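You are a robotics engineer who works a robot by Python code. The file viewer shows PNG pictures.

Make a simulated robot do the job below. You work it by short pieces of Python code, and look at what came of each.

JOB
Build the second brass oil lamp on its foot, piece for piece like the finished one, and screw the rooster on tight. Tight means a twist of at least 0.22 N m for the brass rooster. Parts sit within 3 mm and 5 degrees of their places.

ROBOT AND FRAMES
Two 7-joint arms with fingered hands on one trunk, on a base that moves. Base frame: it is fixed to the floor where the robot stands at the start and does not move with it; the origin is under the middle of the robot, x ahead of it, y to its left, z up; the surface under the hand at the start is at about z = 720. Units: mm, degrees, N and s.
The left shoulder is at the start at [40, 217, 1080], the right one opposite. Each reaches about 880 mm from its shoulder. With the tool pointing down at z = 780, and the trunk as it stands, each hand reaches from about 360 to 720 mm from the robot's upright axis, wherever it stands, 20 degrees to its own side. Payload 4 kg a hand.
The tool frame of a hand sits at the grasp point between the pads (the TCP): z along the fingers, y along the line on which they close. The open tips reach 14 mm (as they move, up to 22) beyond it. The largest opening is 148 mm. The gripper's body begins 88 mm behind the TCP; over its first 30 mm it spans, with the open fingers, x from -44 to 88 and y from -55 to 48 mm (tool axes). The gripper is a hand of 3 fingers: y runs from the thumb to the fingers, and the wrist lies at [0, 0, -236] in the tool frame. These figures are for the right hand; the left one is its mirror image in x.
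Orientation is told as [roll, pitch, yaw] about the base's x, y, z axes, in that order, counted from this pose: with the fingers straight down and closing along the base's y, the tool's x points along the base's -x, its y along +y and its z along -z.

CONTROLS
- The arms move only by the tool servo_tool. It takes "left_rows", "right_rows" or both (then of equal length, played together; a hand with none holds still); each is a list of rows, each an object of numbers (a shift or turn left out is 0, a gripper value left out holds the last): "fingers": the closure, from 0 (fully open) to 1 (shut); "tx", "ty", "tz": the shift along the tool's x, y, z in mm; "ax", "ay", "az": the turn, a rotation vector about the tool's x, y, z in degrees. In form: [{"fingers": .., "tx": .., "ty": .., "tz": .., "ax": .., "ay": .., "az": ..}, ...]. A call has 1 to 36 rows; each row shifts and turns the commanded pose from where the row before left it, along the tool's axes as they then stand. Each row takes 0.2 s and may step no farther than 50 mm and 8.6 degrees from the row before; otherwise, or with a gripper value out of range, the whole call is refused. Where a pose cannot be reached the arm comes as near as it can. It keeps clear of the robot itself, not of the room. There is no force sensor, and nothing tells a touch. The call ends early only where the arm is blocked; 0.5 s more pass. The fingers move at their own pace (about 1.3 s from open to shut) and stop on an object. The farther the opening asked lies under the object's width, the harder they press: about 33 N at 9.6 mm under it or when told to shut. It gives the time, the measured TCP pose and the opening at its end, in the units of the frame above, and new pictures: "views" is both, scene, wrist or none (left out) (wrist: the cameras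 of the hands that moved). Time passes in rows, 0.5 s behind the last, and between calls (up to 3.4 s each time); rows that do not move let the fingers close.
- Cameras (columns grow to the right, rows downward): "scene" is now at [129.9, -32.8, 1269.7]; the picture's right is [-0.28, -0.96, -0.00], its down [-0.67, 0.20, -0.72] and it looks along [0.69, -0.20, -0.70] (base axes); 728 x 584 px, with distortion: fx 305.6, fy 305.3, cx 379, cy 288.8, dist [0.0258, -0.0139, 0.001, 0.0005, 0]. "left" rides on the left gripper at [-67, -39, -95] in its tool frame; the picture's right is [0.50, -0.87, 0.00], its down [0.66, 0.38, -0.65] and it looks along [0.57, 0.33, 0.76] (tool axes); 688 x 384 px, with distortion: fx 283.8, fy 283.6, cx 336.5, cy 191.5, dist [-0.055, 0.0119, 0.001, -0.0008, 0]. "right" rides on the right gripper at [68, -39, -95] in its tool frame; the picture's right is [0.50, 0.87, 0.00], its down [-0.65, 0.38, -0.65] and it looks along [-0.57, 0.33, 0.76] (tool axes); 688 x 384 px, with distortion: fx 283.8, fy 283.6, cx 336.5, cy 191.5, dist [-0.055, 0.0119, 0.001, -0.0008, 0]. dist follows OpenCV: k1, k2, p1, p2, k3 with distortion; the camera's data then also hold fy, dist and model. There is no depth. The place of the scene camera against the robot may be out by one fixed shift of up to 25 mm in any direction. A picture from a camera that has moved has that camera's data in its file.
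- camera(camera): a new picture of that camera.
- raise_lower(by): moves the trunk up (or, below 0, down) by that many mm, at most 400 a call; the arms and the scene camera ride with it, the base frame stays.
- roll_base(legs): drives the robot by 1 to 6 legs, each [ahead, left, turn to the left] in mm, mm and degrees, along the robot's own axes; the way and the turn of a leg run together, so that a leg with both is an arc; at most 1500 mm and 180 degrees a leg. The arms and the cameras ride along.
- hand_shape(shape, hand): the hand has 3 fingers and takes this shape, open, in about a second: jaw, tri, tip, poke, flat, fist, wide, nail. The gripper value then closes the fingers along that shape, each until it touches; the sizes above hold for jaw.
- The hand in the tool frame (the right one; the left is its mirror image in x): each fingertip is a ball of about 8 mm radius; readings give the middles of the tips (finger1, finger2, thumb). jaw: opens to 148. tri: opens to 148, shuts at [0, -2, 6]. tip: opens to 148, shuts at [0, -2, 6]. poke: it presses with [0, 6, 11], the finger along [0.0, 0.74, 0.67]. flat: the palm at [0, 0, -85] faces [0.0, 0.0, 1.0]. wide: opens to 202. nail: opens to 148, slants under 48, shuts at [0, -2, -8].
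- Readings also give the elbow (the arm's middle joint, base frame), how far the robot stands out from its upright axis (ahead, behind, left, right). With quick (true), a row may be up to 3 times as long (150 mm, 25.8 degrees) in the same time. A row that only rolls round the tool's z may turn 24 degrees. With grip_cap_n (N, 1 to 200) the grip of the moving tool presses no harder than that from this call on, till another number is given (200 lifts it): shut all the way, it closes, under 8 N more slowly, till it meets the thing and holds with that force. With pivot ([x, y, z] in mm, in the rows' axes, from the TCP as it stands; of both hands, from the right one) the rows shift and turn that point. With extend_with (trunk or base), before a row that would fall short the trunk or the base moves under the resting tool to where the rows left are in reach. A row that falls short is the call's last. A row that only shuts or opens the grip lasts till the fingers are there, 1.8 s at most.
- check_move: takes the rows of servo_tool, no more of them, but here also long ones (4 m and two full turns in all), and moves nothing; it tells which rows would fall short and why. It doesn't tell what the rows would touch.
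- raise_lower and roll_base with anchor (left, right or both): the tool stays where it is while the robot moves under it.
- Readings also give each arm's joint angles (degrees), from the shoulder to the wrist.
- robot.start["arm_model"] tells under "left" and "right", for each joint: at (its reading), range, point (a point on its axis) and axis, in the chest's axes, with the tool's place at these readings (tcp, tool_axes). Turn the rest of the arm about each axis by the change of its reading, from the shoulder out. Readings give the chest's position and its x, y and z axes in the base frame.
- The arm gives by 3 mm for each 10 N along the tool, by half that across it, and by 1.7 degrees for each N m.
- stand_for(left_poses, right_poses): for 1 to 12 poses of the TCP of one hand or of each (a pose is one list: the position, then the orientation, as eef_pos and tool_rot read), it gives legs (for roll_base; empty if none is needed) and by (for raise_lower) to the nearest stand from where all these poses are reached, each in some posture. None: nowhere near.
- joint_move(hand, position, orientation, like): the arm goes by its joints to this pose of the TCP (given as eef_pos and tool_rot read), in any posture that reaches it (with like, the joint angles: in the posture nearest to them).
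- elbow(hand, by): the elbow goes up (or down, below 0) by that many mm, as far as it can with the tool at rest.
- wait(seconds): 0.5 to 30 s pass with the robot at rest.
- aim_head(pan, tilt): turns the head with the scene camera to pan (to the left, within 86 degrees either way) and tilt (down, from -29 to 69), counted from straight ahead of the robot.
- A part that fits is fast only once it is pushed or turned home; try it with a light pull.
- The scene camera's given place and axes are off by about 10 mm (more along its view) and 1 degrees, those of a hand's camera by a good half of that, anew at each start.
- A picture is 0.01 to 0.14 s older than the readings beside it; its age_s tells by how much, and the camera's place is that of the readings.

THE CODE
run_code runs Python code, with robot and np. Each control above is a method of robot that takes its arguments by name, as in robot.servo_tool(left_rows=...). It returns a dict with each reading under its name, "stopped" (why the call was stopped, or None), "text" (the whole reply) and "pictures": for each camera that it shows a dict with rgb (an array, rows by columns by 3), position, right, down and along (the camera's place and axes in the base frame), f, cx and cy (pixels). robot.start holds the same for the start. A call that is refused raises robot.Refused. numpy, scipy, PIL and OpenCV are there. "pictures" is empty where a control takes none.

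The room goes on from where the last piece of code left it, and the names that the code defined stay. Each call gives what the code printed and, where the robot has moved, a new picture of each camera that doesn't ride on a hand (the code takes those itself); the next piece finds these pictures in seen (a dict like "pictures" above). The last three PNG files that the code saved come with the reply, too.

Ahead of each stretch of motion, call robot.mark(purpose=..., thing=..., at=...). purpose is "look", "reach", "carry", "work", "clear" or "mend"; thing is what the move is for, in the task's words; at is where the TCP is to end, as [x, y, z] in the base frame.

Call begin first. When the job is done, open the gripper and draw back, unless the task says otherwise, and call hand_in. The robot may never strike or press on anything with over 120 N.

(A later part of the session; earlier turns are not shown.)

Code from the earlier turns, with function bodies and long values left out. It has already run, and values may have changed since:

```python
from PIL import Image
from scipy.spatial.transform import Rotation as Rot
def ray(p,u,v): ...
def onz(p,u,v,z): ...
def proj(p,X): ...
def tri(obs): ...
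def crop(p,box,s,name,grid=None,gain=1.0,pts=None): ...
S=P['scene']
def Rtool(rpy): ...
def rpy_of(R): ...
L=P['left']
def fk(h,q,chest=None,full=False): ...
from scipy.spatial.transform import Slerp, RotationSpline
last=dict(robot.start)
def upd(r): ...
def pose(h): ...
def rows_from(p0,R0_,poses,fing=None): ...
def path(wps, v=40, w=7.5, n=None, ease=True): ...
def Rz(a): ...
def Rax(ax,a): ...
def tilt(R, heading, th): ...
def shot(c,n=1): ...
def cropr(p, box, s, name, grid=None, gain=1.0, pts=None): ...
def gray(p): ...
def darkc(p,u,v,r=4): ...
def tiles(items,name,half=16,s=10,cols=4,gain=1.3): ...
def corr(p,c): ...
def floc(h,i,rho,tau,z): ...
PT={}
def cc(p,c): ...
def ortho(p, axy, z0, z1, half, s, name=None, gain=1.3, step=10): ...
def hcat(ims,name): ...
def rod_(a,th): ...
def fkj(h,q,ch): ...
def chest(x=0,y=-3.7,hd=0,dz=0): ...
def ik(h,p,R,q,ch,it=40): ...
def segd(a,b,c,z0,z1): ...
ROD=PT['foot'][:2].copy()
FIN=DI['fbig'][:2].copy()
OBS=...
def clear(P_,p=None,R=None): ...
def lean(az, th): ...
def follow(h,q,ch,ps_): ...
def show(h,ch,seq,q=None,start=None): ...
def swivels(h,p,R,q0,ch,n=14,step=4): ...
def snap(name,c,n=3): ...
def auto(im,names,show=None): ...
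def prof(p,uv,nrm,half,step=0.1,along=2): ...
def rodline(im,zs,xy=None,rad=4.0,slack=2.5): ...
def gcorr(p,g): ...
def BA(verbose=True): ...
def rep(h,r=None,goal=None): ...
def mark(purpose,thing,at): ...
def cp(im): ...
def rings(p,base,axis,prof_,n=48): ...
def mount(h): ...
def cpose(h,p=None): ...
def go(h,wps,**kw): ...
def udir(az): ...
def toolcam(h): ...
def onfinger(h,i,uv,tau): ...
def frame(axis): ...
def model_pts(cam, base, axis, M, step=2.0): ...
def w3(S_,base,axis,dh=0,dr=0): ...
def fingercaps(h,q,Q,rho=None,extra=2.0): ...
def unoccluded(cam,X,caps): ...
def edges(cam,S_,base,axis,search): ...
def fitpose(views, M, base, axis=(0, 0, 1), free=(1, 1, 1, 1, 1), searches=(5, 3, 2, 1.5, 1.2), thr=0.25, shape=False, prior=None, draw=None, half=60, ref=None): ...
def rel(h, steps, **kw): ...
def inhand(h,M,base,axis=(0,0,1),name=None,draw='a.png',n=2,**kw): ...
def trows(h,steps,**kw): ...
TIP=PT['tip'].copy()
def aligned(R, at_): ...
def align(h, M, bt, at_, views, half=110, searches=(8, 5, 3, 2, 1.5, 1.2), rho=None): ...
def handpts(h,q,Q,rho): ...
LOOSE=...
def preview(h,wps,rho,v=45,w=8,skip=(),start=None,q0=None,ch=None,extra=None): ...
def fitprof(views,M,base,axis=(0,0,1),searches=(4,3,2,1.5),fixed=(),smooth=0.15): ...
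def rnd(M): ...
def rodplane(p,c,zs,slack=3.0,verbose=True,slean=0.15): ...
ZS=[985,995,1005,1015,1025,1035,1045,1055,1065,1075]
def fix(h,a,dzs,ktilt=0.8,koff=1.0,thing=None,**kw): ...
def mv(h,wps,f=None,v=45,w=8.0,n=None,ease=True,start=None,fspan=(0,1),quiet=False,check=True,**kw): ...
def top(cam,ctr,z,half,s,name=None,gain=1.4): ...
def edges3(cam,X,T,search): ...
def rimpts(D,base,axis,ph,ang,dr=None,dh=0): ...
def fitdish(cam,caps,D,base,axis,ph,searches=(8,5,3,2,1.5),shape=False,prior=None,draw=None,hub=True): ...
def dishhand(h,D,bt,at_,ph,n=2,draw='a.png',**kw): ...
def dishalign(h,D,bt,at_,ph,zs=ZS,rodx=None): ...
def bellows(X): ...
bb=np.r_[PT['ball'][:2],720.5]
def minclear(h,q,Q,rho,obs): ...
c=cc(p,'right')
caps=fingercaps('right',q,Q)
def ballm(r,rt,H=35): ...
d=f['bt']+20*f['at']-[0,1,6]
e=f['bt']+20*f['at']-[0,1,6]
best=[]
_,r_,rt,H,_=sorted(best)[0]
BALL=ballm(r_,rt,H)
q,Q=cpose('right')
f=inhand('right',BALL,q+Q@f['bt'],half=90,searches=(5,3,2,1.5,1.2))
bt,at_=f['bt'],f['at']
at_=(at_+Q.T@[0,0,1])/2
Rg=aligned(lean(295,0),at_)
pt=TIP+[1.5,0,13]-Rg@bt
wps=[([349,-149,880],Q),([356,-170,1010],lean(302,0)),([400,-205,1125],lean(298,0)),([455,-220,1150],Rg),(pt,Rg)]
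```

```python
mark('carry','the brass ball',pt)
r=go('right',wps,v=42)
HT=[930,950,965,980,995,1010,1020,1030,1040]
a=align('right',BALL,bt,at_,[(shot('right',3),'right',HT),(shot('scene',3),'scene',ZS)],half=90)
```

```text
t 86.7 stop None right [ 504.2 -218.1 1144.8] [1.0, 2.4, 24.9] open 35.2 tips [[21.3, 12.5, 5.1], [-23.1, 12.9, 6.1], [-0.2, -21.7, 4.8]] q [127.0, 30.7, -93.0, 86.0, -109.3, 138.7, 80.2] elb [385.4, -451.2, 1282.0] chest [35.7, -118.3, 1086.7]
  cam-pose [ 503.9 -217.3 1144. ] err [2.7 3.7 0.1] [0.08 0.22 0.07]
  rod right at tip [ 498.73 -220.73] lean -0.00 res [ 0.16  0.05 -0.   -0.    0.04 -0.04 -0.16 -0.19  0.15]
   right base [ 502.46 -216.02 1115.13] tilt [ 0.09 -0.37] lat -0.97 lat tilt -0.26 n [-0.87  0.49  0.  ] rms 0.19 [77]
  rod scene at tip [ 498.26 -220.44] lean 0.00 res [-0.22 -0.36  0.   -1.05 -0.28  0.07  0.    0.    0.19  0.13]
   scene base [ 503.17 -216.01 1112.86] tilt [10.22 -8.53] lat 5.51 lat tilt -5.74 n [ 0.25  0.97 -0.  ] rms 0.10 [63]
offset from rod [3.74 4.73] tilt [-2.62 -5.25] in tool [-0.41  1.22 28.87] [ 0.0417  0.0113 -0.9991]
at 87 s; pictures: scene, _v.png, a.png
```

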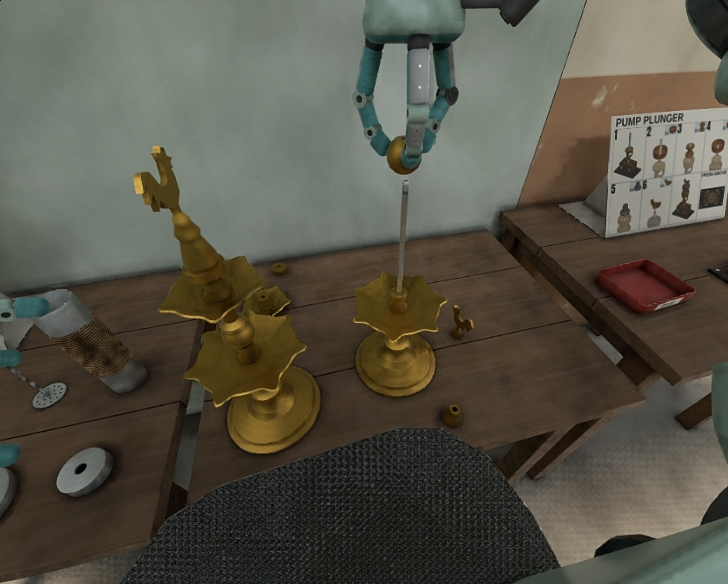

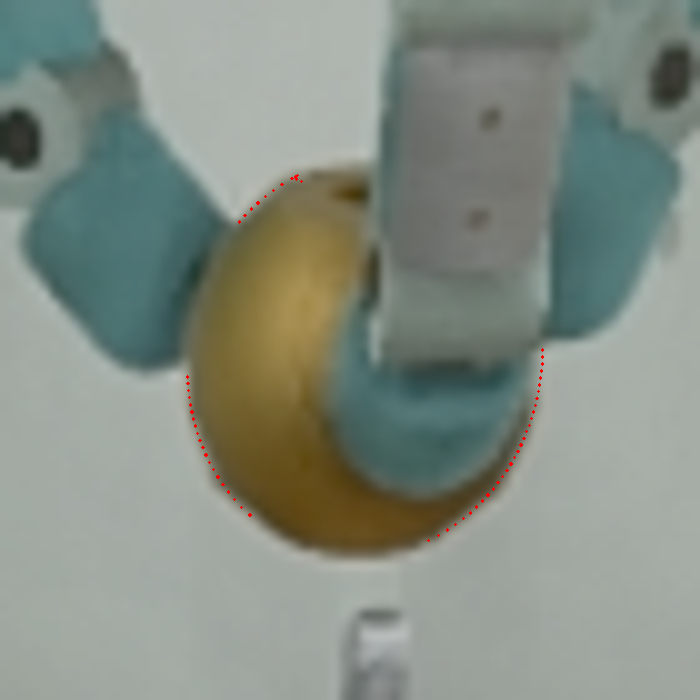

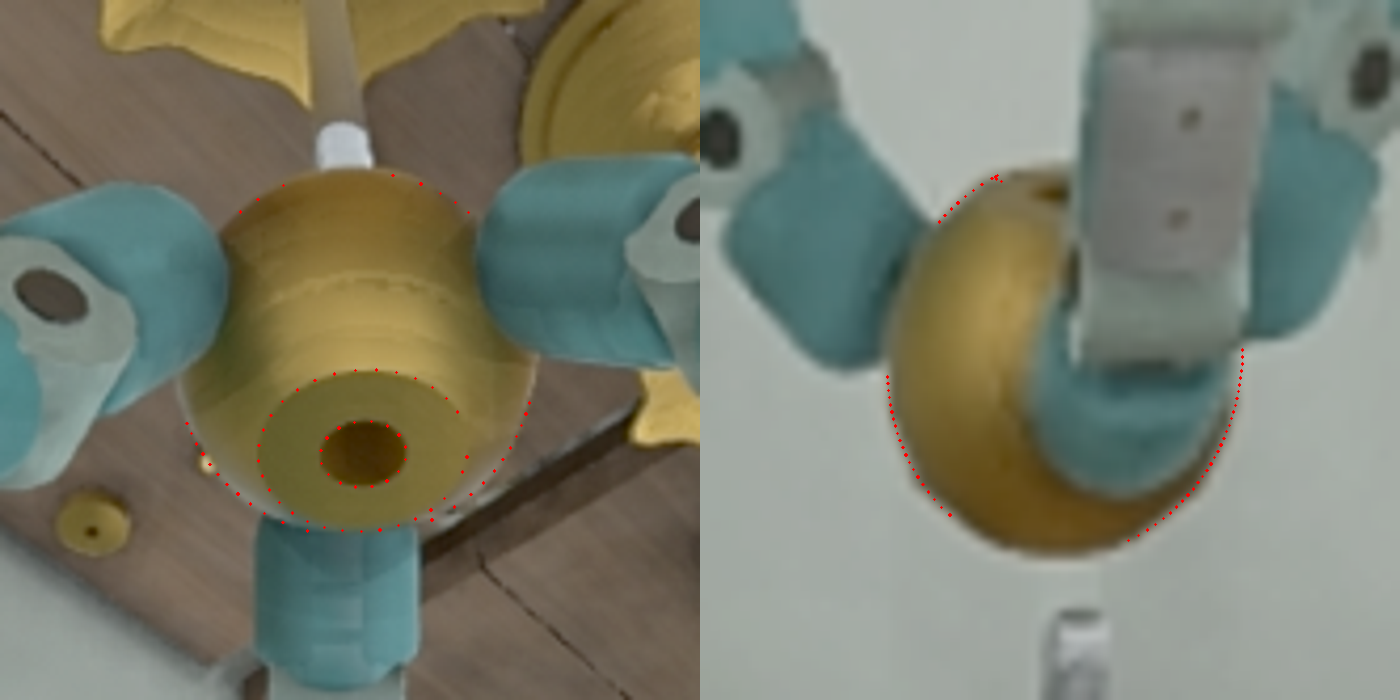

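```python
def align(h,M,bt,at_,views,half=110,searches=(8,5,3,2,1.5,1.2),rho=None,fixtilt=False):
    q,Q=cpose(h,views[0][0]);caps=fingercaps(h,q,Q,rho);A=[];b=[];t=[];ims=[];base=q+Q@bt;axis=Q@at_;out={}
    for j,(p,c,zs) in enumerate(views):
        P0,ax,n,cam=rodplane(p,c,zs)
        f=fitpose([(cam,caps)],M,base,axis,free=(1,1,1,0,0) if (j and fixtilt) else (1,1,1,1,1),searches=searches,prior=np.array([3,3,3,2,2]) if j==0 else np.array([2,2,2,1.5,1.5]),draw='_v.png',half=half);ims.append(Image.open('_v.png').copy())
        if j==0: base,axis=f['base'],f['axis'];out['bt']=Q.T@(base-q);out['at']=Q.T@axis
        A.append(n[:2]);b.append((f['base']-P0)@n);t.append(np.degrees(f['axis']@n))
        print('  ',c,'base',f['base'].round(2),'tilt',np.degrees(f['axis'][:2]).round(2),'lat %.2f lat tilt %.2f'%(b[-1],t[-1]),'n',n.round(2),'rms %.2f'%f['rms'],f['n'])
    hcat(ims,'a.png');A=np.array(A);out['off']=np.linalg.lstsq(A,b,rcond=None)[0];out['tilt']=np.linalg.lstsq(A,t,rcond=None)[0];out['base']=base;out['pose']=(q,Q)
    import os;os.remove('_v.png')
    print('offset from rod',out['off'].round(2),'tilt',out['tilt'].round(2),'in tool',out['bt'].round(2),out['at'].round(4));return out
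a=align('right',BALL,a['bt'],a['at'],[(shot('right',3),'right',HT),(shot('scene',3),'scene',ZS)],half=90,fixtilt=True)
fix('right',a,[-7],ktilt=0,thing='the brass ball')
a=align('right',BALL,a['bt'],a['at'],[(shot('right',3),'right',HT),(shot('scene',3),'scene',ZS)],half=90,fixtilt=True)
```

```text
rod right at tip [ 498.73 -220.73] lean -0.00 res [ 0.16  0.05 -0.   -0.    0.04 -0.08 -0.2  -0.19  0.15]
   right base [ 502.48 -215.94 1115.02] tilt [ 0.08 -0.39] lat -0.96 lat tilt -0.26 n [-0.87  0.49  0.  ] rms 0.18 [76]
  rod scene at tip [ 498.26 -220.44] lean 0.00 res [-0.22 -0.14  0.   -1.05 -0.28  0.07  0.    0.    0.19  0.13]
   scene base [ 506.35 -218.49 1112.32] tilt [ 0.08 -0.39] lat 3.89 lat tilt -0.36 n [ 0.25  0.97 -0.  ] rms 0.10 [63]
offset from rod [2.91 3.27] tilt [ 0.08 -0.39] in tool [-0.47  1.27 28.97] [ 0.0419  0.011  -0.9991]
t 87.4 stop None right [ 500.  -221.7 1136.3] [1.0, 2.2, 25.0] open 35.3 tips [[21.6, 13.2, 5.1], [-23.1, 12.9, 6.1], [-0.2, -21.7, 4.8]] q [126.1, 31.9, -92.1, 88.4, -109.3, 138.0, 81.9] elb [385.8, -457.7, 1274.8] chest [35.8, -118.5, 1086.7]
  rod right at tip [ 498.68 -220.71] lean 0.00 res [ 0.36  0.    0.09  0.04 -0.08 -0.16 -0.16 -0.15  0.07]
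   right base [ 499.58 -219.73 1108.54] tilt [ 0.15 -0.28] lat -0.30 lat tilt -0.27 n [-0.87  0.5  -0.  ] rms 0.15 [80]
  rod scene at tip [ 498.25 -220.47] lean 0.08 res [-0.15  0.05 -0.18  0.09 -0.26  0.07  0.05 -0.03  0.09  0.07]
   scene base [ 500.53 -221.75 1106.48] tilt [ 0.15 -0.28] lat -0.68 lat tilt -0.31 n [ 0.25  0.97 -0.  ] rms 0.10 [73]
offset from rod [-0.05 -0.69] tilt [ 0.11 -0.35] in tool [-0.51  1.37 29.05] [ 0.0393  0.0111 -0.9992]
at 87 s; pictures: scene, a.png
```

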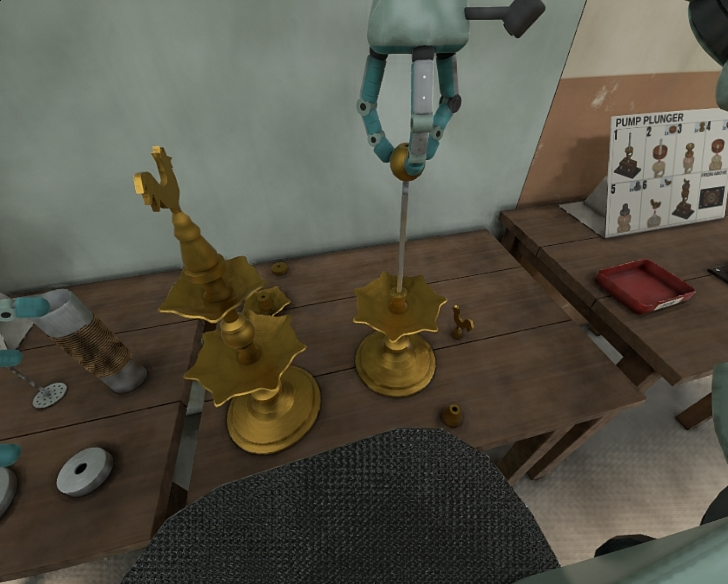

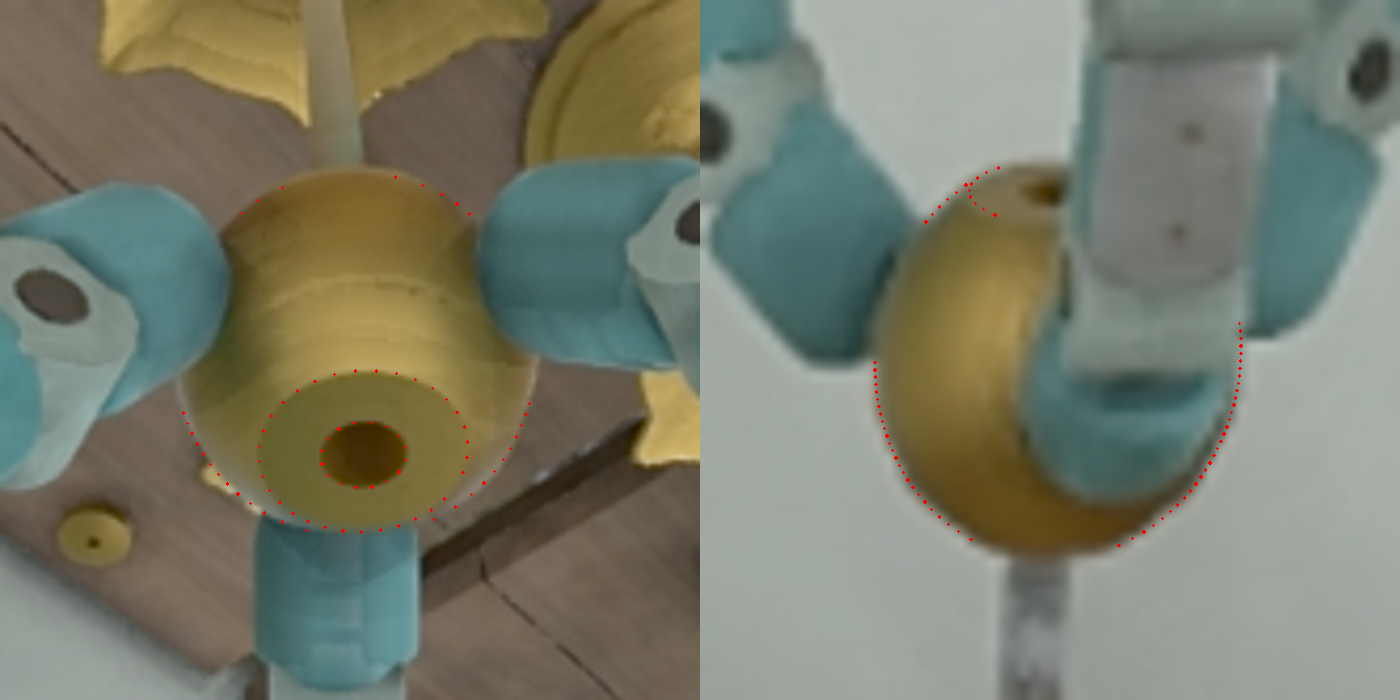

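```python
a['off']=np.array([0.3,-0.6])
fix('right',a,[-3,-3,-4,-6],ktilt=0,thing='the brass ball')
a=align('right',BALL,a['bt'],a['at'],[(shot('right',3),'right',HT[:-1]),(shot('scene',3),'scene',ZS[:-1])],half=90,fixtilt=True)
```

```text
t 88.6 stop None right [ 500.3 -221.8 1121.9] [0.9, 2.3, 25.0] open 35.2 tips [[21.6, 13.2, 5.1], [-23.1, 12.9, 6.1], [-0.2, -21.7, 4.8]] q [123.9, 32.8, -91.0, 90.9, -109.5, 136.3, 84.7] elb [388.2, -466.9, 1261.9] chest [35.8, -118.3, 1086.7]
  rod right at tip [ 498.42 -220.57] lean -0.11 res [ 0.09  0.02  0.05  0.03 -0.11 -0.11 -0.01  0.04]
   right base [ 498.68 -219.67 1091.96] tilt [ 0.18 -0.3 ] lat 0.21 lat tilt -0.20 n [-0.86  0.51  0.  ] rms 0.16 [78]
  rod scene at tip [ 498.28 -220.39] lean 0.07 res [-0.09 -0.1  -0.04  0.93 -0.06  0.   -0.01  0.04  0.16]
   scene base [ 499.91 -221.09 1090.93] tilt [ 0.18 -0.3 ] lat -0.26 lat tilt -0.31 n [ 0.25  0.97 -0.  ] rms 0.11 [70]
offset from rod [-0.35 -0.18] tilt [ 0.04 -0.33] in tool [-0.6   1.45 29.22] [ 0.0389  0.0103 -0.9992]
at 89 s; pictures: scene, a.png
```

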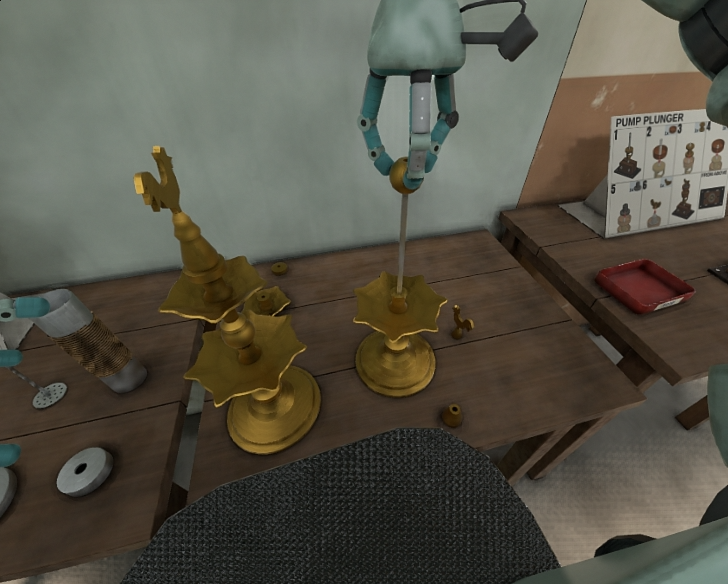

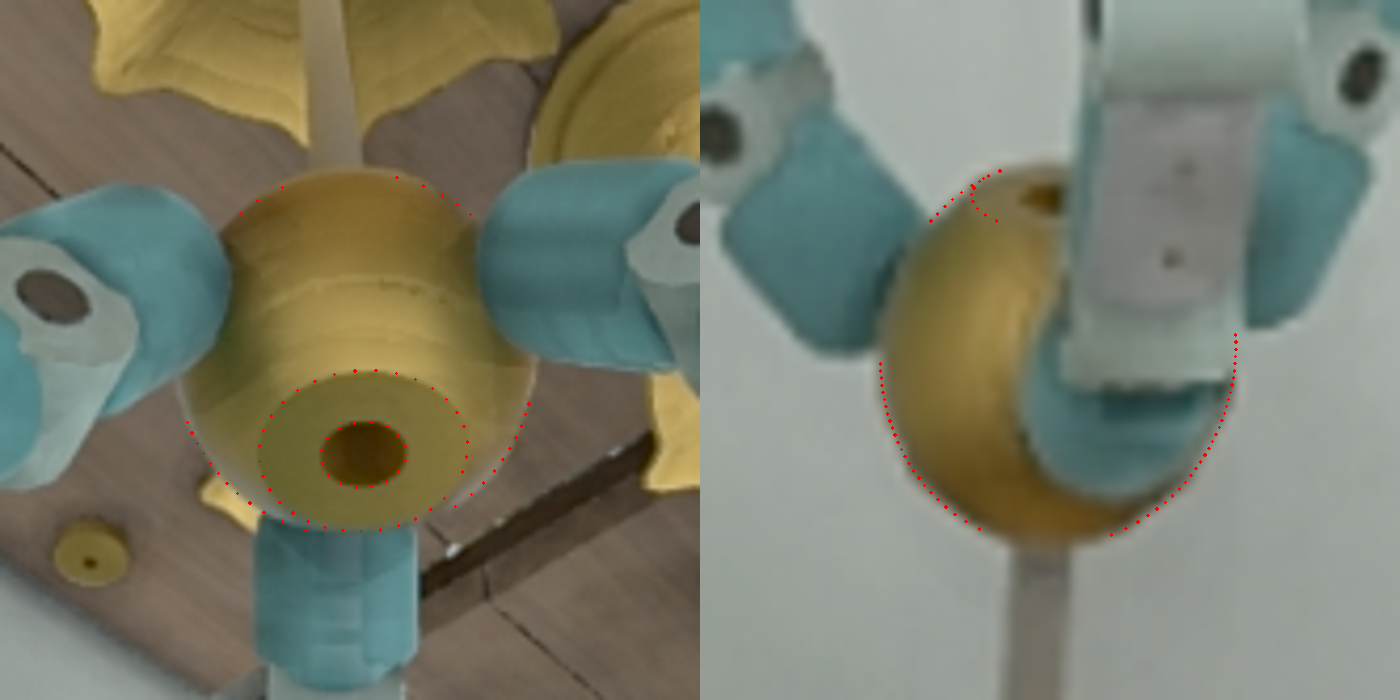

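```python
q,Q=a['pose'];c0=a['bt']+18*a['at'];c1=np.array([c0[0],2.0,6.5]);C=q+Q@c0-np.r_[a['off'],0];ps=[]
R1_=lean(292,32.5);sl=Slerp([0,1],Rot.from_matrix([Q,R1_]))
for dz,u in [(-10,0),(-28,0),(-46,0.03),(-60,.16),(-70,.36),(-78,.58),(-85,.8),(-91,.95),(-94,1)]:
    R=sl(u).as_matrix();ps.append((C+[0,0,dz]-R@(c0+(c1-c0)*u),R));print((R.T@(TIP-ps[-1][0])).round(),end=' ')
mark('carry','the brass ball',ps[-1][0])
rows=rows_from(q,Q,ps);rows[0]['fingers']=1.0
r=upd(robot.servo_tool(right_rows=rows,grip_cap_n=14));rep('right',r)
q,Q=cpose('right');f=inhand('right',BALL,q+Q@c1-[0,0,18],half=110,searches=(12,8,5,3,2,1.5,1.2))
crop(f['p'],(200,60,500,384),3,'b.png',10,1.3,proj(cc(f['p'],'right'),[TIP]))
s=shot('scene',3);crop(s,(340,130,500,290),6,'c.png',10,1.2,proj(cc(s,'scene'),[TIP]))
```

```text
[1. 1. 8.] [  2.   2. -10.] [  3.   2. -28.] [  3.   7. -43.] [  3.  15. -53.] [  2.  25. -59.] [  2.  36. -63.] [  1.  45. -66.] [  1.  49. -68.] t 90.8 stop None right [ 503.5 -226.  1023.5] [32.6, -0.3, 22.0] open 20.5 tips [[9.4, 3.2, 1.5], [-8.8, 3.9, 0.8], [0.2, -7.4, 0.3]] q [93.7, 49.9, -69.4, 100.0, -94.0, 110.4, 97.3] elb [393.5, -553.3, 1110.0] chest [35.5, -118.6, 1086.7]
base [ 496.73 -218.88 1001.24] tilt [14.33 -4.48] in tool [ 2.51 -4.19 23.71] [-0.2044  0.3803 -0.902 ] sd [0.64 0.52 0.47 1.77 1.86] rms 0.29 [20]
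at 96 s; pictures: scene, a.png, b.png, c.png
```

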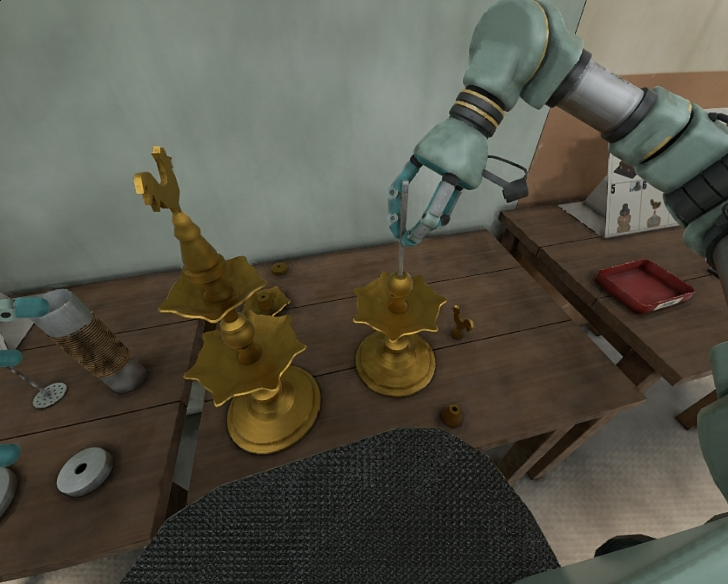

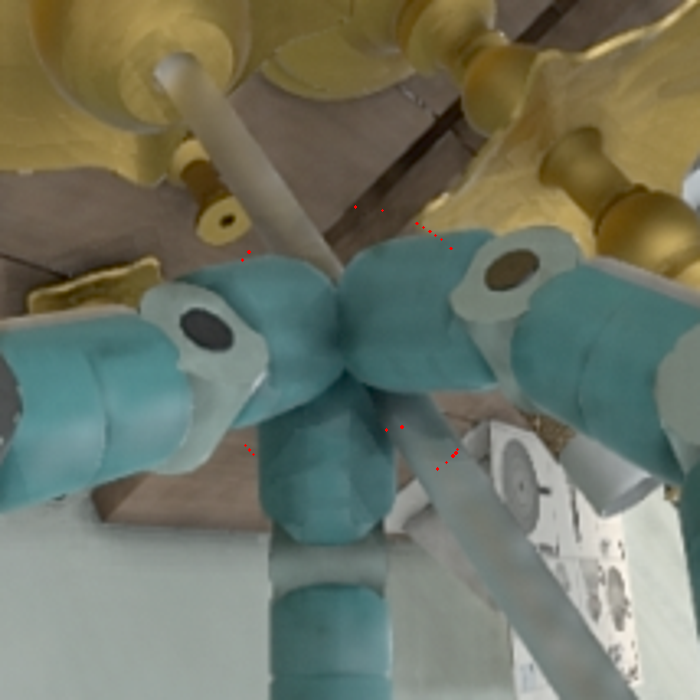

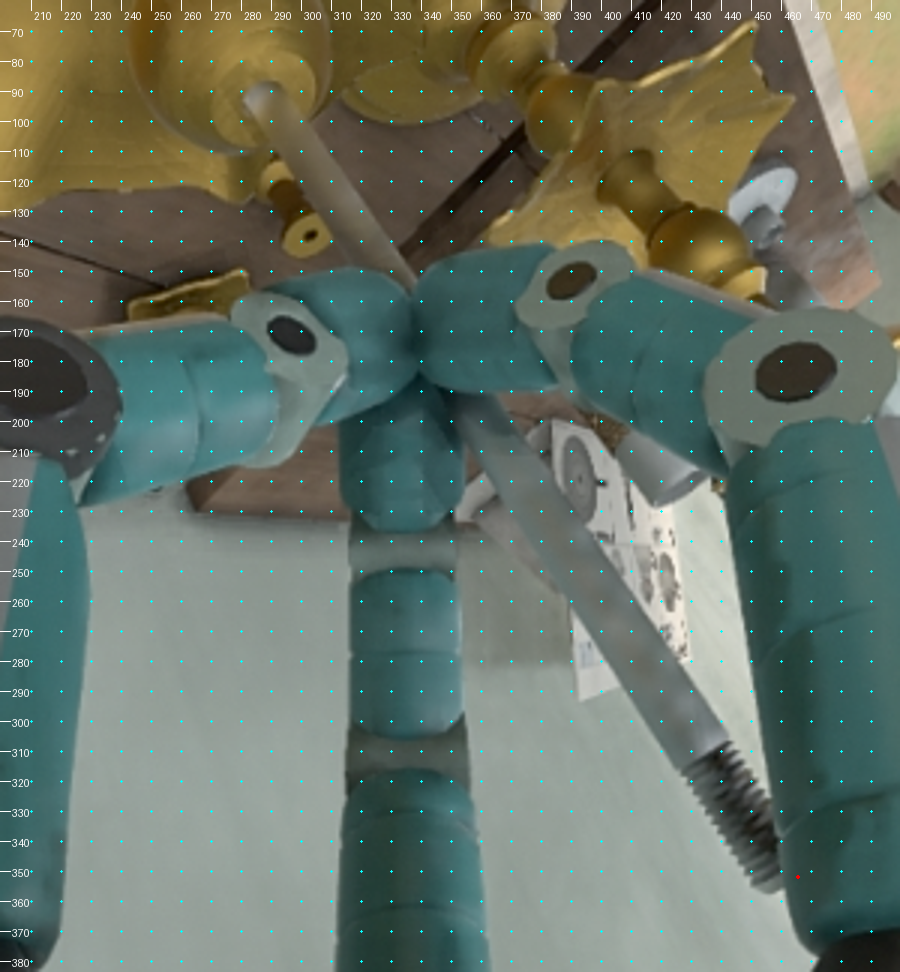

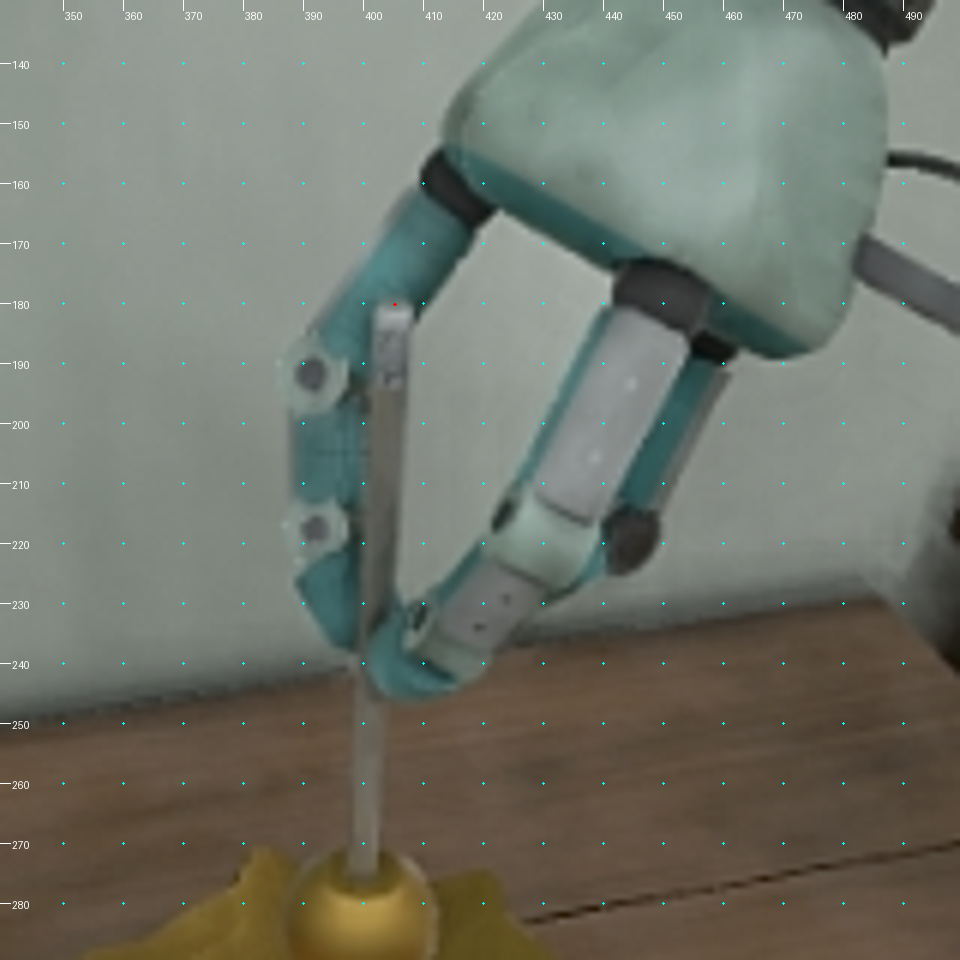

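```python
q,Q=cpose('right');park=np.array([500,-345,1060.])
mark('clear','the brass ball',park)
r=trows('right',[([0,0,0],0.7)])
r=go('right',[(q+35*udir(292)+[0,0,10],Q),(park,lean(292,20))],v=40)
OBS['rod']+=[(ROD,21,914,951)]
p=shot('right',3);s=shot('scene',3)
hcat([ortho(cc(p,'right'),PT['tip'][:2],860,990,45,6,gain=1.4),ortho(cc(s,'scene'),PT['tip'][:2],860,990,45,6,gain=1.4)],'b.png')
rodplane(s,'scene',ZS)
f=inhand('right',BALL,np.r_[PT['tip'][:2],914.5],half=110,free=(1,1,1,0,0),prior=np.array([1,1,3,1,1]))
crop(L,(130,0,420,140),5,'c.png',10,1.8)
```

```text
t 99.2 stop None right [ 501.8 -225.7 1020.9] [32.5, 0.1, 22.1] open 45.0 tips [[26.2, 14.6, 6.3], [-25.9, 15.4, 4.8], [0.2, -30.1, 6.1]] q [93.5, 49.9, -69.5, 100.3, -94.1, 110.3, 97.5] elb [389.6, -553.7, 1109.6] chest [35.6, -118.6, 1086.7]
t 100.7 stop None right [ 500.  -345.5 1059. ] [20.1, 0.0, 22.0] open 45.1 tips [[26.2, 14.6, 6.3], [-25.9, 15.4, 4.8], [0.2, -30.1, 6.1]] q [109.2, 58.9, -80.4, 96.9, -104.9, 130.1, 76.9] elb [340.5, -599.4, 1158.0] chest [35.6, -118.8, 1086.7]
  cam-pose [ 498.  -343.8 1059.6] err [-2.   1.2 -0.4] [0.24 0.07 0.03]
  rod scene at tip [ 498.27 -220.41] lean 0.00 res [-0.44 -0.14  0.   -0.49  0.   -0.14  0.13 -0.    0.06  0.19]
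base [ 499.62 -215.97  911.43] tilt [0. 0.] in tool [-49.37  59.35 179.84] [-3.000e-04  3.461e-01 -9.382e-01] sd [0.15 0.67 0.66] rms 0.20 [83]
at 101 s; pictures: scene, b.png, a.png, c.png
```

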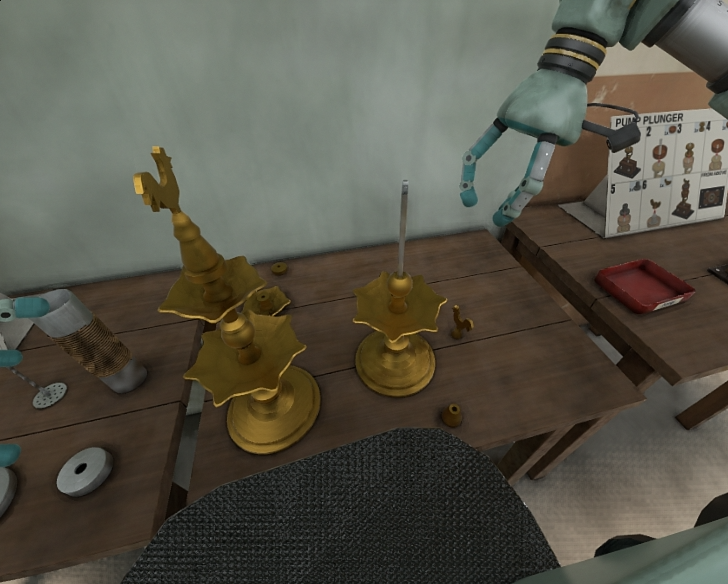

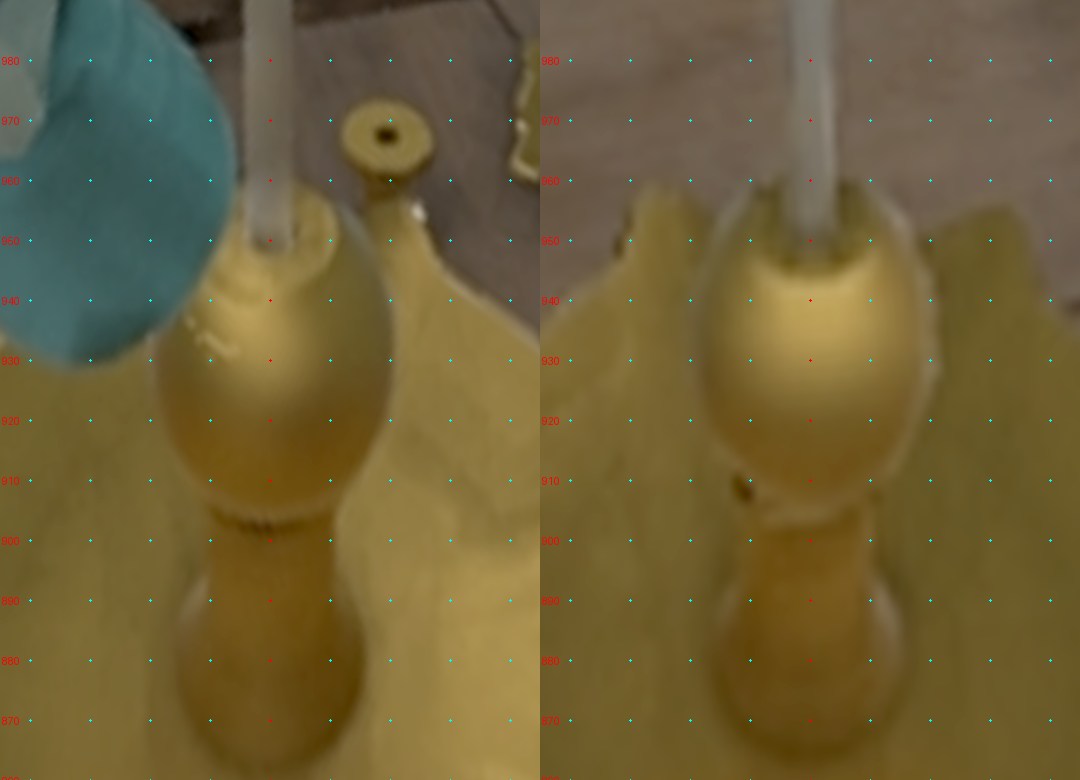

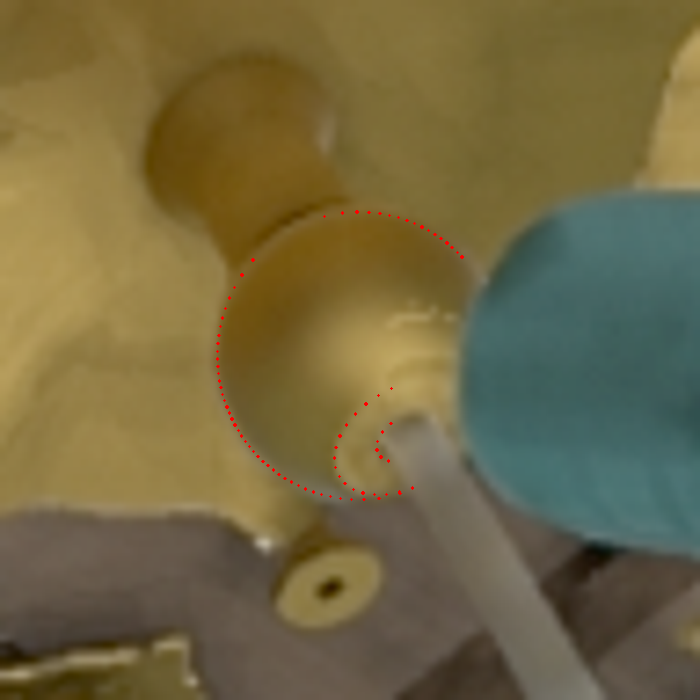

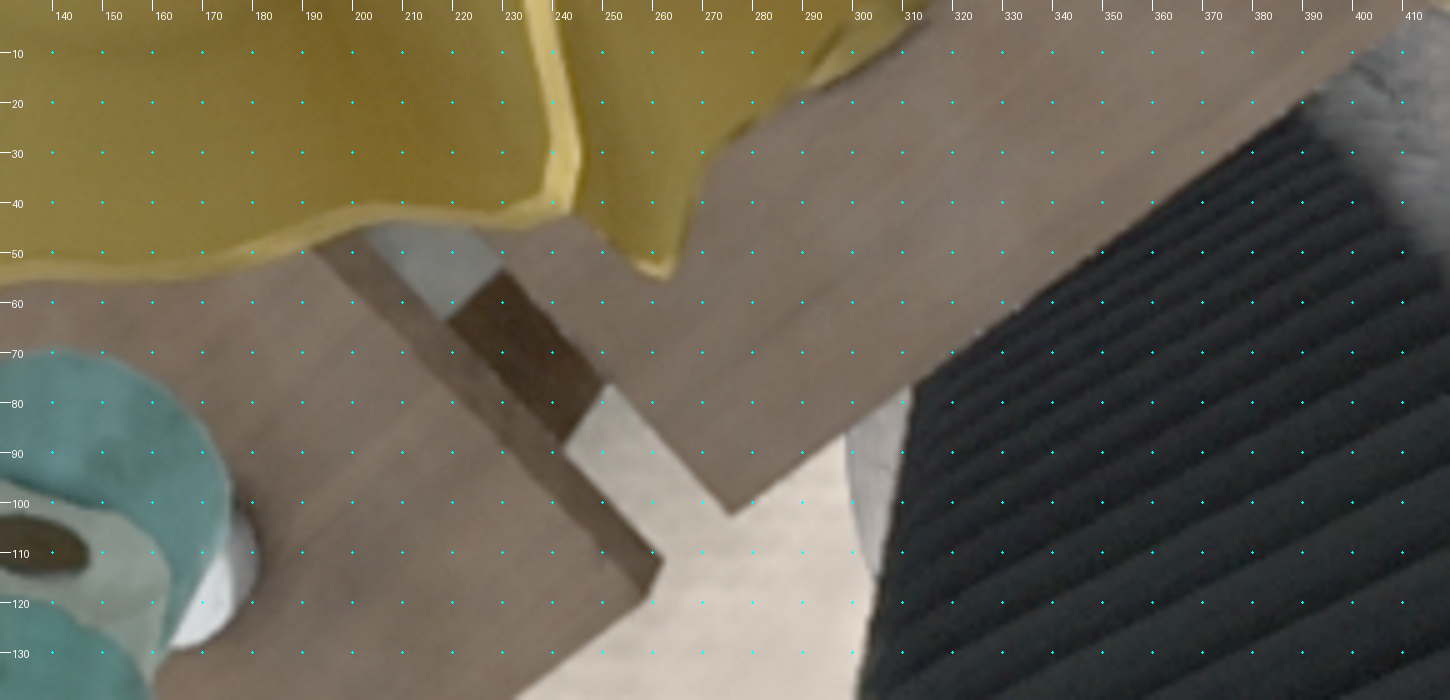

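```python
L0c=cc(L,'left')
print('leg foot',onz(L0c,251,76,0),onz(L0c,242,90,0),'corners',onz(L0c,259,119,720),onz(L0c,276,103,720),onz(L0c,200,163,720))
print('right legs',onz(cc(S,'scene'),501,452,0),onz(cc(S,'scene'),528,440,0))
qL=np.array(last['left_joint angles'])
def leanL(az,th,toward=None): return tilt(lean(az,0),(az if toward is None else toward)+180,th)
for b in [(15,70,-55),(15,40,-55),(10,90,-62),(20,60,-48)]:
    print('stand',b,'shoulder',fkj('left',qL,chest(*b))[2][1].round())
    for nm,p_,R,dz in [('ring',[833,35,734],leanL(20,0),0),('ring-60',[833,35,734],leanL(20,0),-60),('spool',[582,23,768],leanL(20,12),0),('small',[696,57,752],leanL(20,0),0),('top',[498,-220,1160],leanL(20,0),0),('top+120',[498,-220,1160],leanL(20,0),120),('low+120',[498,-220,1005],leanL(20,0),120),('tilt+120',[502,-218,1000],leanL(20,31),120)]:
        sw=swivels('left',p_,R,[80,40,-70,80,-110,100,100],chest(*b,dz),n=18)
        print('  ',nm,[(int(P_[3][2]),clear(P_)['fin']) for q_,P_ in sw[::4]], sw[len(sw)//2][0].round() if sw else None)
```

```text
leg foot [226.01336299 441.53250119   0.        ] [200.76146722 512.00065027   0.        ] corners [263.26955688 173.69829656 720.        ] [271.23468252 131.72412702 720.        ] [250.27307137 329.22400611 720.        ]
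right legs [ 383.14680475 -593.0354011     0.        ] [ 389.9514687  -718.15697486    0.        ]
stand (15, 70, -55) shoulder [ 218.  163. 1081.]
   ring [(989, 6), (1004, 11), (1019, 14), (1034, 15), (1048, 14)] [  77.   55.  -93.   29. -110.   92.   21.]
   ring-60 [(953, 20), (972, 23), (992, 24), (1011, 22), (1030, 16)] [  84.   59.  -90.   36. -119.  101.   21.]
   spool [(905, 51), (945, 51), (992, 51), (1026, 51), (1047, 51), (1065, 51), (1083, 51), (1109, 51)] [  51.   81.  -61.  107. -116.   97.   69.]
   small [(942, 94), (984, 98), (1018, 100), (1042, 101), (1062, 102), (1083, 102), (1111, 102)] [  62.   79.  -73.   91. -124.   95.   58.]
   top [(1260, -15), (1285, 3), (1317, 28), (1350, 53)] [ 135.   28. -114.   68. -102.  132.   63.]
   top+120 [(1266, 18), (1293, 37), (1331, 61), (1376, 87), (1423, 111)] [ 118.   37. -100.   86. -110.  122.   82.]
   low+120 [(1138, -34), (1175, -22), (1221, 1), (1272, 29), (1326, 57), (1376, 82)] [ 100.   41.  -98.   97. -117.  107.   96.]
   tilt+120 [(1061, -23), (1084, -10), (1120, 3), (1163, 12), (1209, 23), (1256, 38), (1303, 54)] [ 83.  49. -78.  83. -99. 104.  76.]
stand (15, 40, -55) shoulder [ 218.  133. 1081.]
   ring [(980, -5), (998, 0), (1016, 4), (1034, 7), (1052, 8), (1066, 8)] [  74.   60.  -86.   35. -114.   93.   21.]
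   ring-60 [(950, 8), (971, 10), (992, 10), (1013, 8), (1034, 3)] [  83.   63.  -90.   41. -119.  101.   21.]
   spool [(920, 51), (968, 51), (1019, 51), (1045, 51), (1057, 51), (1066, 51), (1075, 51), (1087, 51)] [  48.   86.  -61.  109. -113.   93.   68.]
   small [(942, 78), (988, 82), (1024, 84), (1044, 85), (1058, 86), (1071, 86), (1087, 87)] [  54.   83.  -67.   92. -122.   93.   56.]
   top [(1257, -25), (1282, -6), (1316, 18), (1352, 45)] [ 137.   33. -113.   75. -103.  133.   65.]
   top+120 [(1262, 12), (1289, 29), (1328, 52), (1373, 77), (1422, 101)] [ 122.   41. -104.   93. -107.  119.   84.]
   low+120 [(1128, -44), (1162, -35), (1206, -13), (1257, 15), (1311, 43), (1365, 69)] [ 100.   46.  -97.  103. -118.  107.   97.]
   tilt+120 [(1051, -31), (1073, -22), (1107, -8), (1150, 1), (1196, 11), (1242, 26), (1290, 42)] [ 82.  54. -77.  89. -98. 104.  77.]
stand (10, 90, -62) shoulder [ 223.  158. 1081.]
   ring [(982, 12), (1000, 17), (1018, 20), (1035, 22), (1052, 22), (1067, 20)] [  72.   65.  -85.   35. -113.   93.   24.]
   ring-60 [(952, 24), (972, 26), (992, 27), (1012, 25), (1032, 20)] [  82.   68.  -88.   41. -119.  101.   23.]
   spool [(966, 51), (1029, 51), (1063, 51), (1068, 51), (1070, 51), (1071, 51), (1072, 51), (1074, 51)] [  45.   89.  -61.  109. -109.   88.   73.]
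   small [(953, 92), (1004, 96), (1043, 98), (1056, 98), (1063, 98), (1068, 99), (1074, 99), (1082, 99)] [  46.   87.  -61.   92. -119.   89.   61.]
   top [(1257, -21), (1280, -3), (1312, 20), (1346, 46)] [ 137.   34. -116.   70. -105.  134.   64.]
   top+120 [(1263, 15), (1288, 32), (1325, 55), (1368, 79), (1415, 103)] [ 120.   44. -101.   88. -113.  125.   82.]
   low+120 [(1138, -34), (1174, -23), (1218, -1), (1267, 25), (1319, 51), (1370, 76)] [ 100.   49.  -98.   99. -118.  108.   97.]
   tilt+120 [(1055, -24), (1077, -12), (1112, 1), (1153, 10), (1195, 19), (1238, 31), (1284, 46)] [  78.   57.  -71.   86. -102.  106.   77.]
stand (20, 60, -48) shoulder [ 210.  178. 1081.]
   ring [] None
   ring-60 [(970, 10), (982, 13), (995, 13), (1007, 11), (1019, 6)] [  86.   46.  -98.   25. -113.  100.   16.]
   spool [(906, 51), (943, 51), (985, 51), (1022, 51), (1054, 51), (1086, 51), (1125, 51)] [  66.   72.  -75.  104. -117.   99.   68.]
   small [(936, 101), (974, 106), (1010, 108), (1043, 109), (1074, 110), (1109, 110)] [  71.   70.  -81.   88. -126.   97.   56.]
   top [(1259, -11), (1282, 7), (1312, 31), (1343, 57)] [ 133.   20. -113.   62.  -99.  130.   60.]
   top+120 [(1264, 20), (1289, 38), (1326, 63), (1371, 90), (1416, 116), (1456, 136)] [ 117.   29.  -99.   82. -108.  120.   80.]
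   low+120 [(1140, -32), (1177, -20), (1224, 5), (1277, 35), (1331, 65), (1378, 90)] [ 102.   32. -102.   92. -111.  101.   95.]
   tilt+120 [(1067, -23), (1088, -10), (1122, 4), (1165, 14), (1213, 26), (1261, 42), (1307, 59)] [ 84.  40. -80.  79. -99. 105.  74.]
at 101 s; pictures: none, as the robot has not moved
```

```python
OBS['fin']=[(FIN,32,1110,1168),(FIN,22,780,1110),(FIN,56,1002,1022),(FIN,85,875,895),(FIN,76,720,750)]
RL0=leanL(20,0);hover=np.array([565,185,1010.])
def simseq(b,up,down,verbose=False):
    x,y,hd=last['robot x, y, heading'];q=qL.copy();ch=chest(x,y,hd,3);cur=fkj('left',q,ch)[:2];out=[]
    def arm(nm,wps,ch):
        nonlocal q,cur
        o=follow('left',q,ch,path([cur]+[(np.array(p_,float),R) for p_,R in wps],ease=False));q=o[-1][0];cur=fkj('left',q,ch)[:2]
        out.append((nm,min(clear(P_)['fin'] for _,_,P_ in o),min(clear(P_)['tube'] for _,_,P_ in o),int(max(e for _,e,_ in o)),q.round().astype(int).tolist(),o[-1][2][3].round().astype(int).tolist()))
    arm('hover',[(hover,RL0)],ch)
    for u in np.linspace(0,1,12): ch=chest(x+(b[0]-x)*u,y+(b[1]-y)*u,hd+(b[2]-hd)*u,3);q,e,P_=ik('left',*cur,q,ch)
    out.append(('base',clear(P_)['fin'],clear(P_)['tube'],int(e),q.round().astype(int).tolist(),P_[3].round().astype(int).tolist()))
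    arm('spool',[([600,70,900],leanL(20,10)),([583,25,770],leanL(20,10))],ch)
    ch=chest(*b,up);cur=fkj('left',q,ch)[:2]
    arm('top',[([600,-40,1120],leanL(20,5)),([540,-170,1170],RL0),([498,-220,1160],RL0)],ch);arm('low',[([498,-220,1021],RL0)],ch)
    arm('small',[([530,-208,1060],RL0),([660,-80,1020],RL0),([696,57,800],RL0),([696,57,752],RL0)],ch)
    arm('top',[([660,-60,1080],RL0),([590,-160,1160],RL0),([498,-220,1150],RL0)],ch);arm('low',[([498,-220,1037],RL0)],ch)
    arm('away',[([530,-208,1090],RL0),([660,-80,1100],RL0),([790,30,800+up-down],leanL(20,3,170))],ch)
    ch=chest(*b,down);cur=fkj('left',q,ch)[:2];arm('ring',[([833,35,734],leanL(20,3,170))],ch)
    ch=chest(*b,up);cur=fkj('left',q,ch)[:2];arm('top',[([660,-60,1120],RL0),([590,-160,1150],RL0),([498,-220,1130],RL0)],ch);arm('low',[([498,-220,1051],RL0)],ch)
    print(b,up,down)
    for o in out: print('   ',o)
simseq((15,100,-58),170,-60);simseq((20,150,-68),170,-60);simseq((15,100,-58),230,-60)
```

```text
(15, 100, -58) 170 -60
    ('hover', 124, 182, 0, [108, 33, -92, 73, -123, 127, 9], [324, 311, 1183])
    ('base', 124, 140, 0, [82, 103, -49, 121, -140, 160, 31], [500, 421, 1111])
    ('spool', 48, 67, 0, [74, 82, -88, 108, -113, 90, 76], [567, 306, 1063])
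    ('top', 70, 248, 0, [101, 39, -81, 88, -132, 135, 78], [555, 41, 1314])
    ('low', 14, 298, 0, [83, 41, -77, 94, -137, 122, 88], [563, 49, 1220])
    ('small', 31, 128, 0, [47, 68, -80, 73, -115, 67, 65], [566, 250, 1142])
    ('top', 58, 151, 0, [97, 39, -76, 89, -138, 139, 76], [556, 38, 1295])
    ('low', 9, 296, 0, [81, 40, -72, 94, -142, 129, 83], [561, 46, 1215])
    ('away', 28, 260, 0, [85, 71, -79, 66, -133, 113, 35], [586, 234, 1243])
    ('ring', 54, 31, 0, [78, 63, -78, 45, -128, 102, 28], [588, 190, 986])
    ('top', 46, 248, 0, [93, 39, -74, 90, -141, 139, 76], [558, 38, 1276])
    ('low', 12, 301, 0, [82, 40, -71, 93, -143, 132, 82], [561, 44, 1220])
(20, 150, -68) 170 -60
    ('hover', 124, 182, 0, [108, 33, -92, 73, -123, 127, 9], [324, 311, 1183])
    ('base', 124, 135, 0, [85, 111, -52, 124, -138, 159, 37], [523, 426, 1111])
    ('spool', 48, 79, 0, [97, 90, -113, 111, -111, 86, 82], [588, 307, 1075])
    ('top', 86, 254, 0, [109, 46, -93, 87, -122, 126, 85], [562, 45, 1337])
    ('low', 39, 316, 0, [91, 49, -90, 93, -125, 110, 97], [575, 49, 1254])
    ('small', 54, 162, 0, [61, 75, -107, 76, -100, 52, 75], [598, 230, 1184])
    ('top', 73, 181, 0, [103, 47, -86, 88, -128, 131, 83], [565, 42, 1315])
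    ('low', 33, 311, 0, [88, 49, -83, 93, -131, 118, 92], [574, 47, 1245])
    ('away', 49, 271, 0, [96, 81, -94, 70, -127, 109, 42], [602, 249, 1257])
    ('ring', 70, 40, 0, [85, 75, -95, 52, -115, 95, 37], [605, 210, 1007])
    ('top', 63, 265, 0, [99, 47, -83, 89, -131, 130, 84], [568, 42, 1298])
    ('low', 35, 314, 0, [88, 49, -81, 93, -132, 121, 90], [574, 46, 1248])
(15, 100, -58) 230 -60
    ('hover', 124, 182, 0, [108, 33, -92, 73, -123, 127, 9], [324, 311, 1183])
    ('base', 124, 140, 0, [82, 103, -49, 121, -140, 160, 31], [500, 421, 1111])
    ('spool', 48, 67, 0, [74, 82, -88, 108, -113, 90, 76], [567, 306, 1063])
    ('top', 97, 306, 0, [95, 41, -83, 92, -129, 125, 86], [562, 47, 1343])
    ('low', 50, 330, 0, [78, 41, -82, 93, -135, 111, 93], [561, 52, 1256])
    ('small', 68, 147, 0, [43, 61, -81, 61, -110, 59, 62], [557, 222, 1165])
    ('top', 99, 170, 0, [92, 41, -79, 92, -134, 128, 84], [562, 45, 1327])
    ('low', 49, 330, 0, [78, 41, -78, 93, -138, 116, 90], [560, 52, 1254])
    ('away', 68, 324, 0, [88, 71, -84, 66, -131, 112, 36], [586, 234, 1308])
    ('ring', 54, 35, 0, [80, 64, -82, 45, -125, 100, 29], [588, 190, 991])
    ('top', 88, 308, 0, [89, 41, -78, 93, -135, 127, 85], [563, 46, 1311])
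    ('low', 53, 335, 0, [79, 41, -77, 94, -138, 119, 89], [561, 51, 1260])
at 101 s; pictures: none, as the robot has not moved
```

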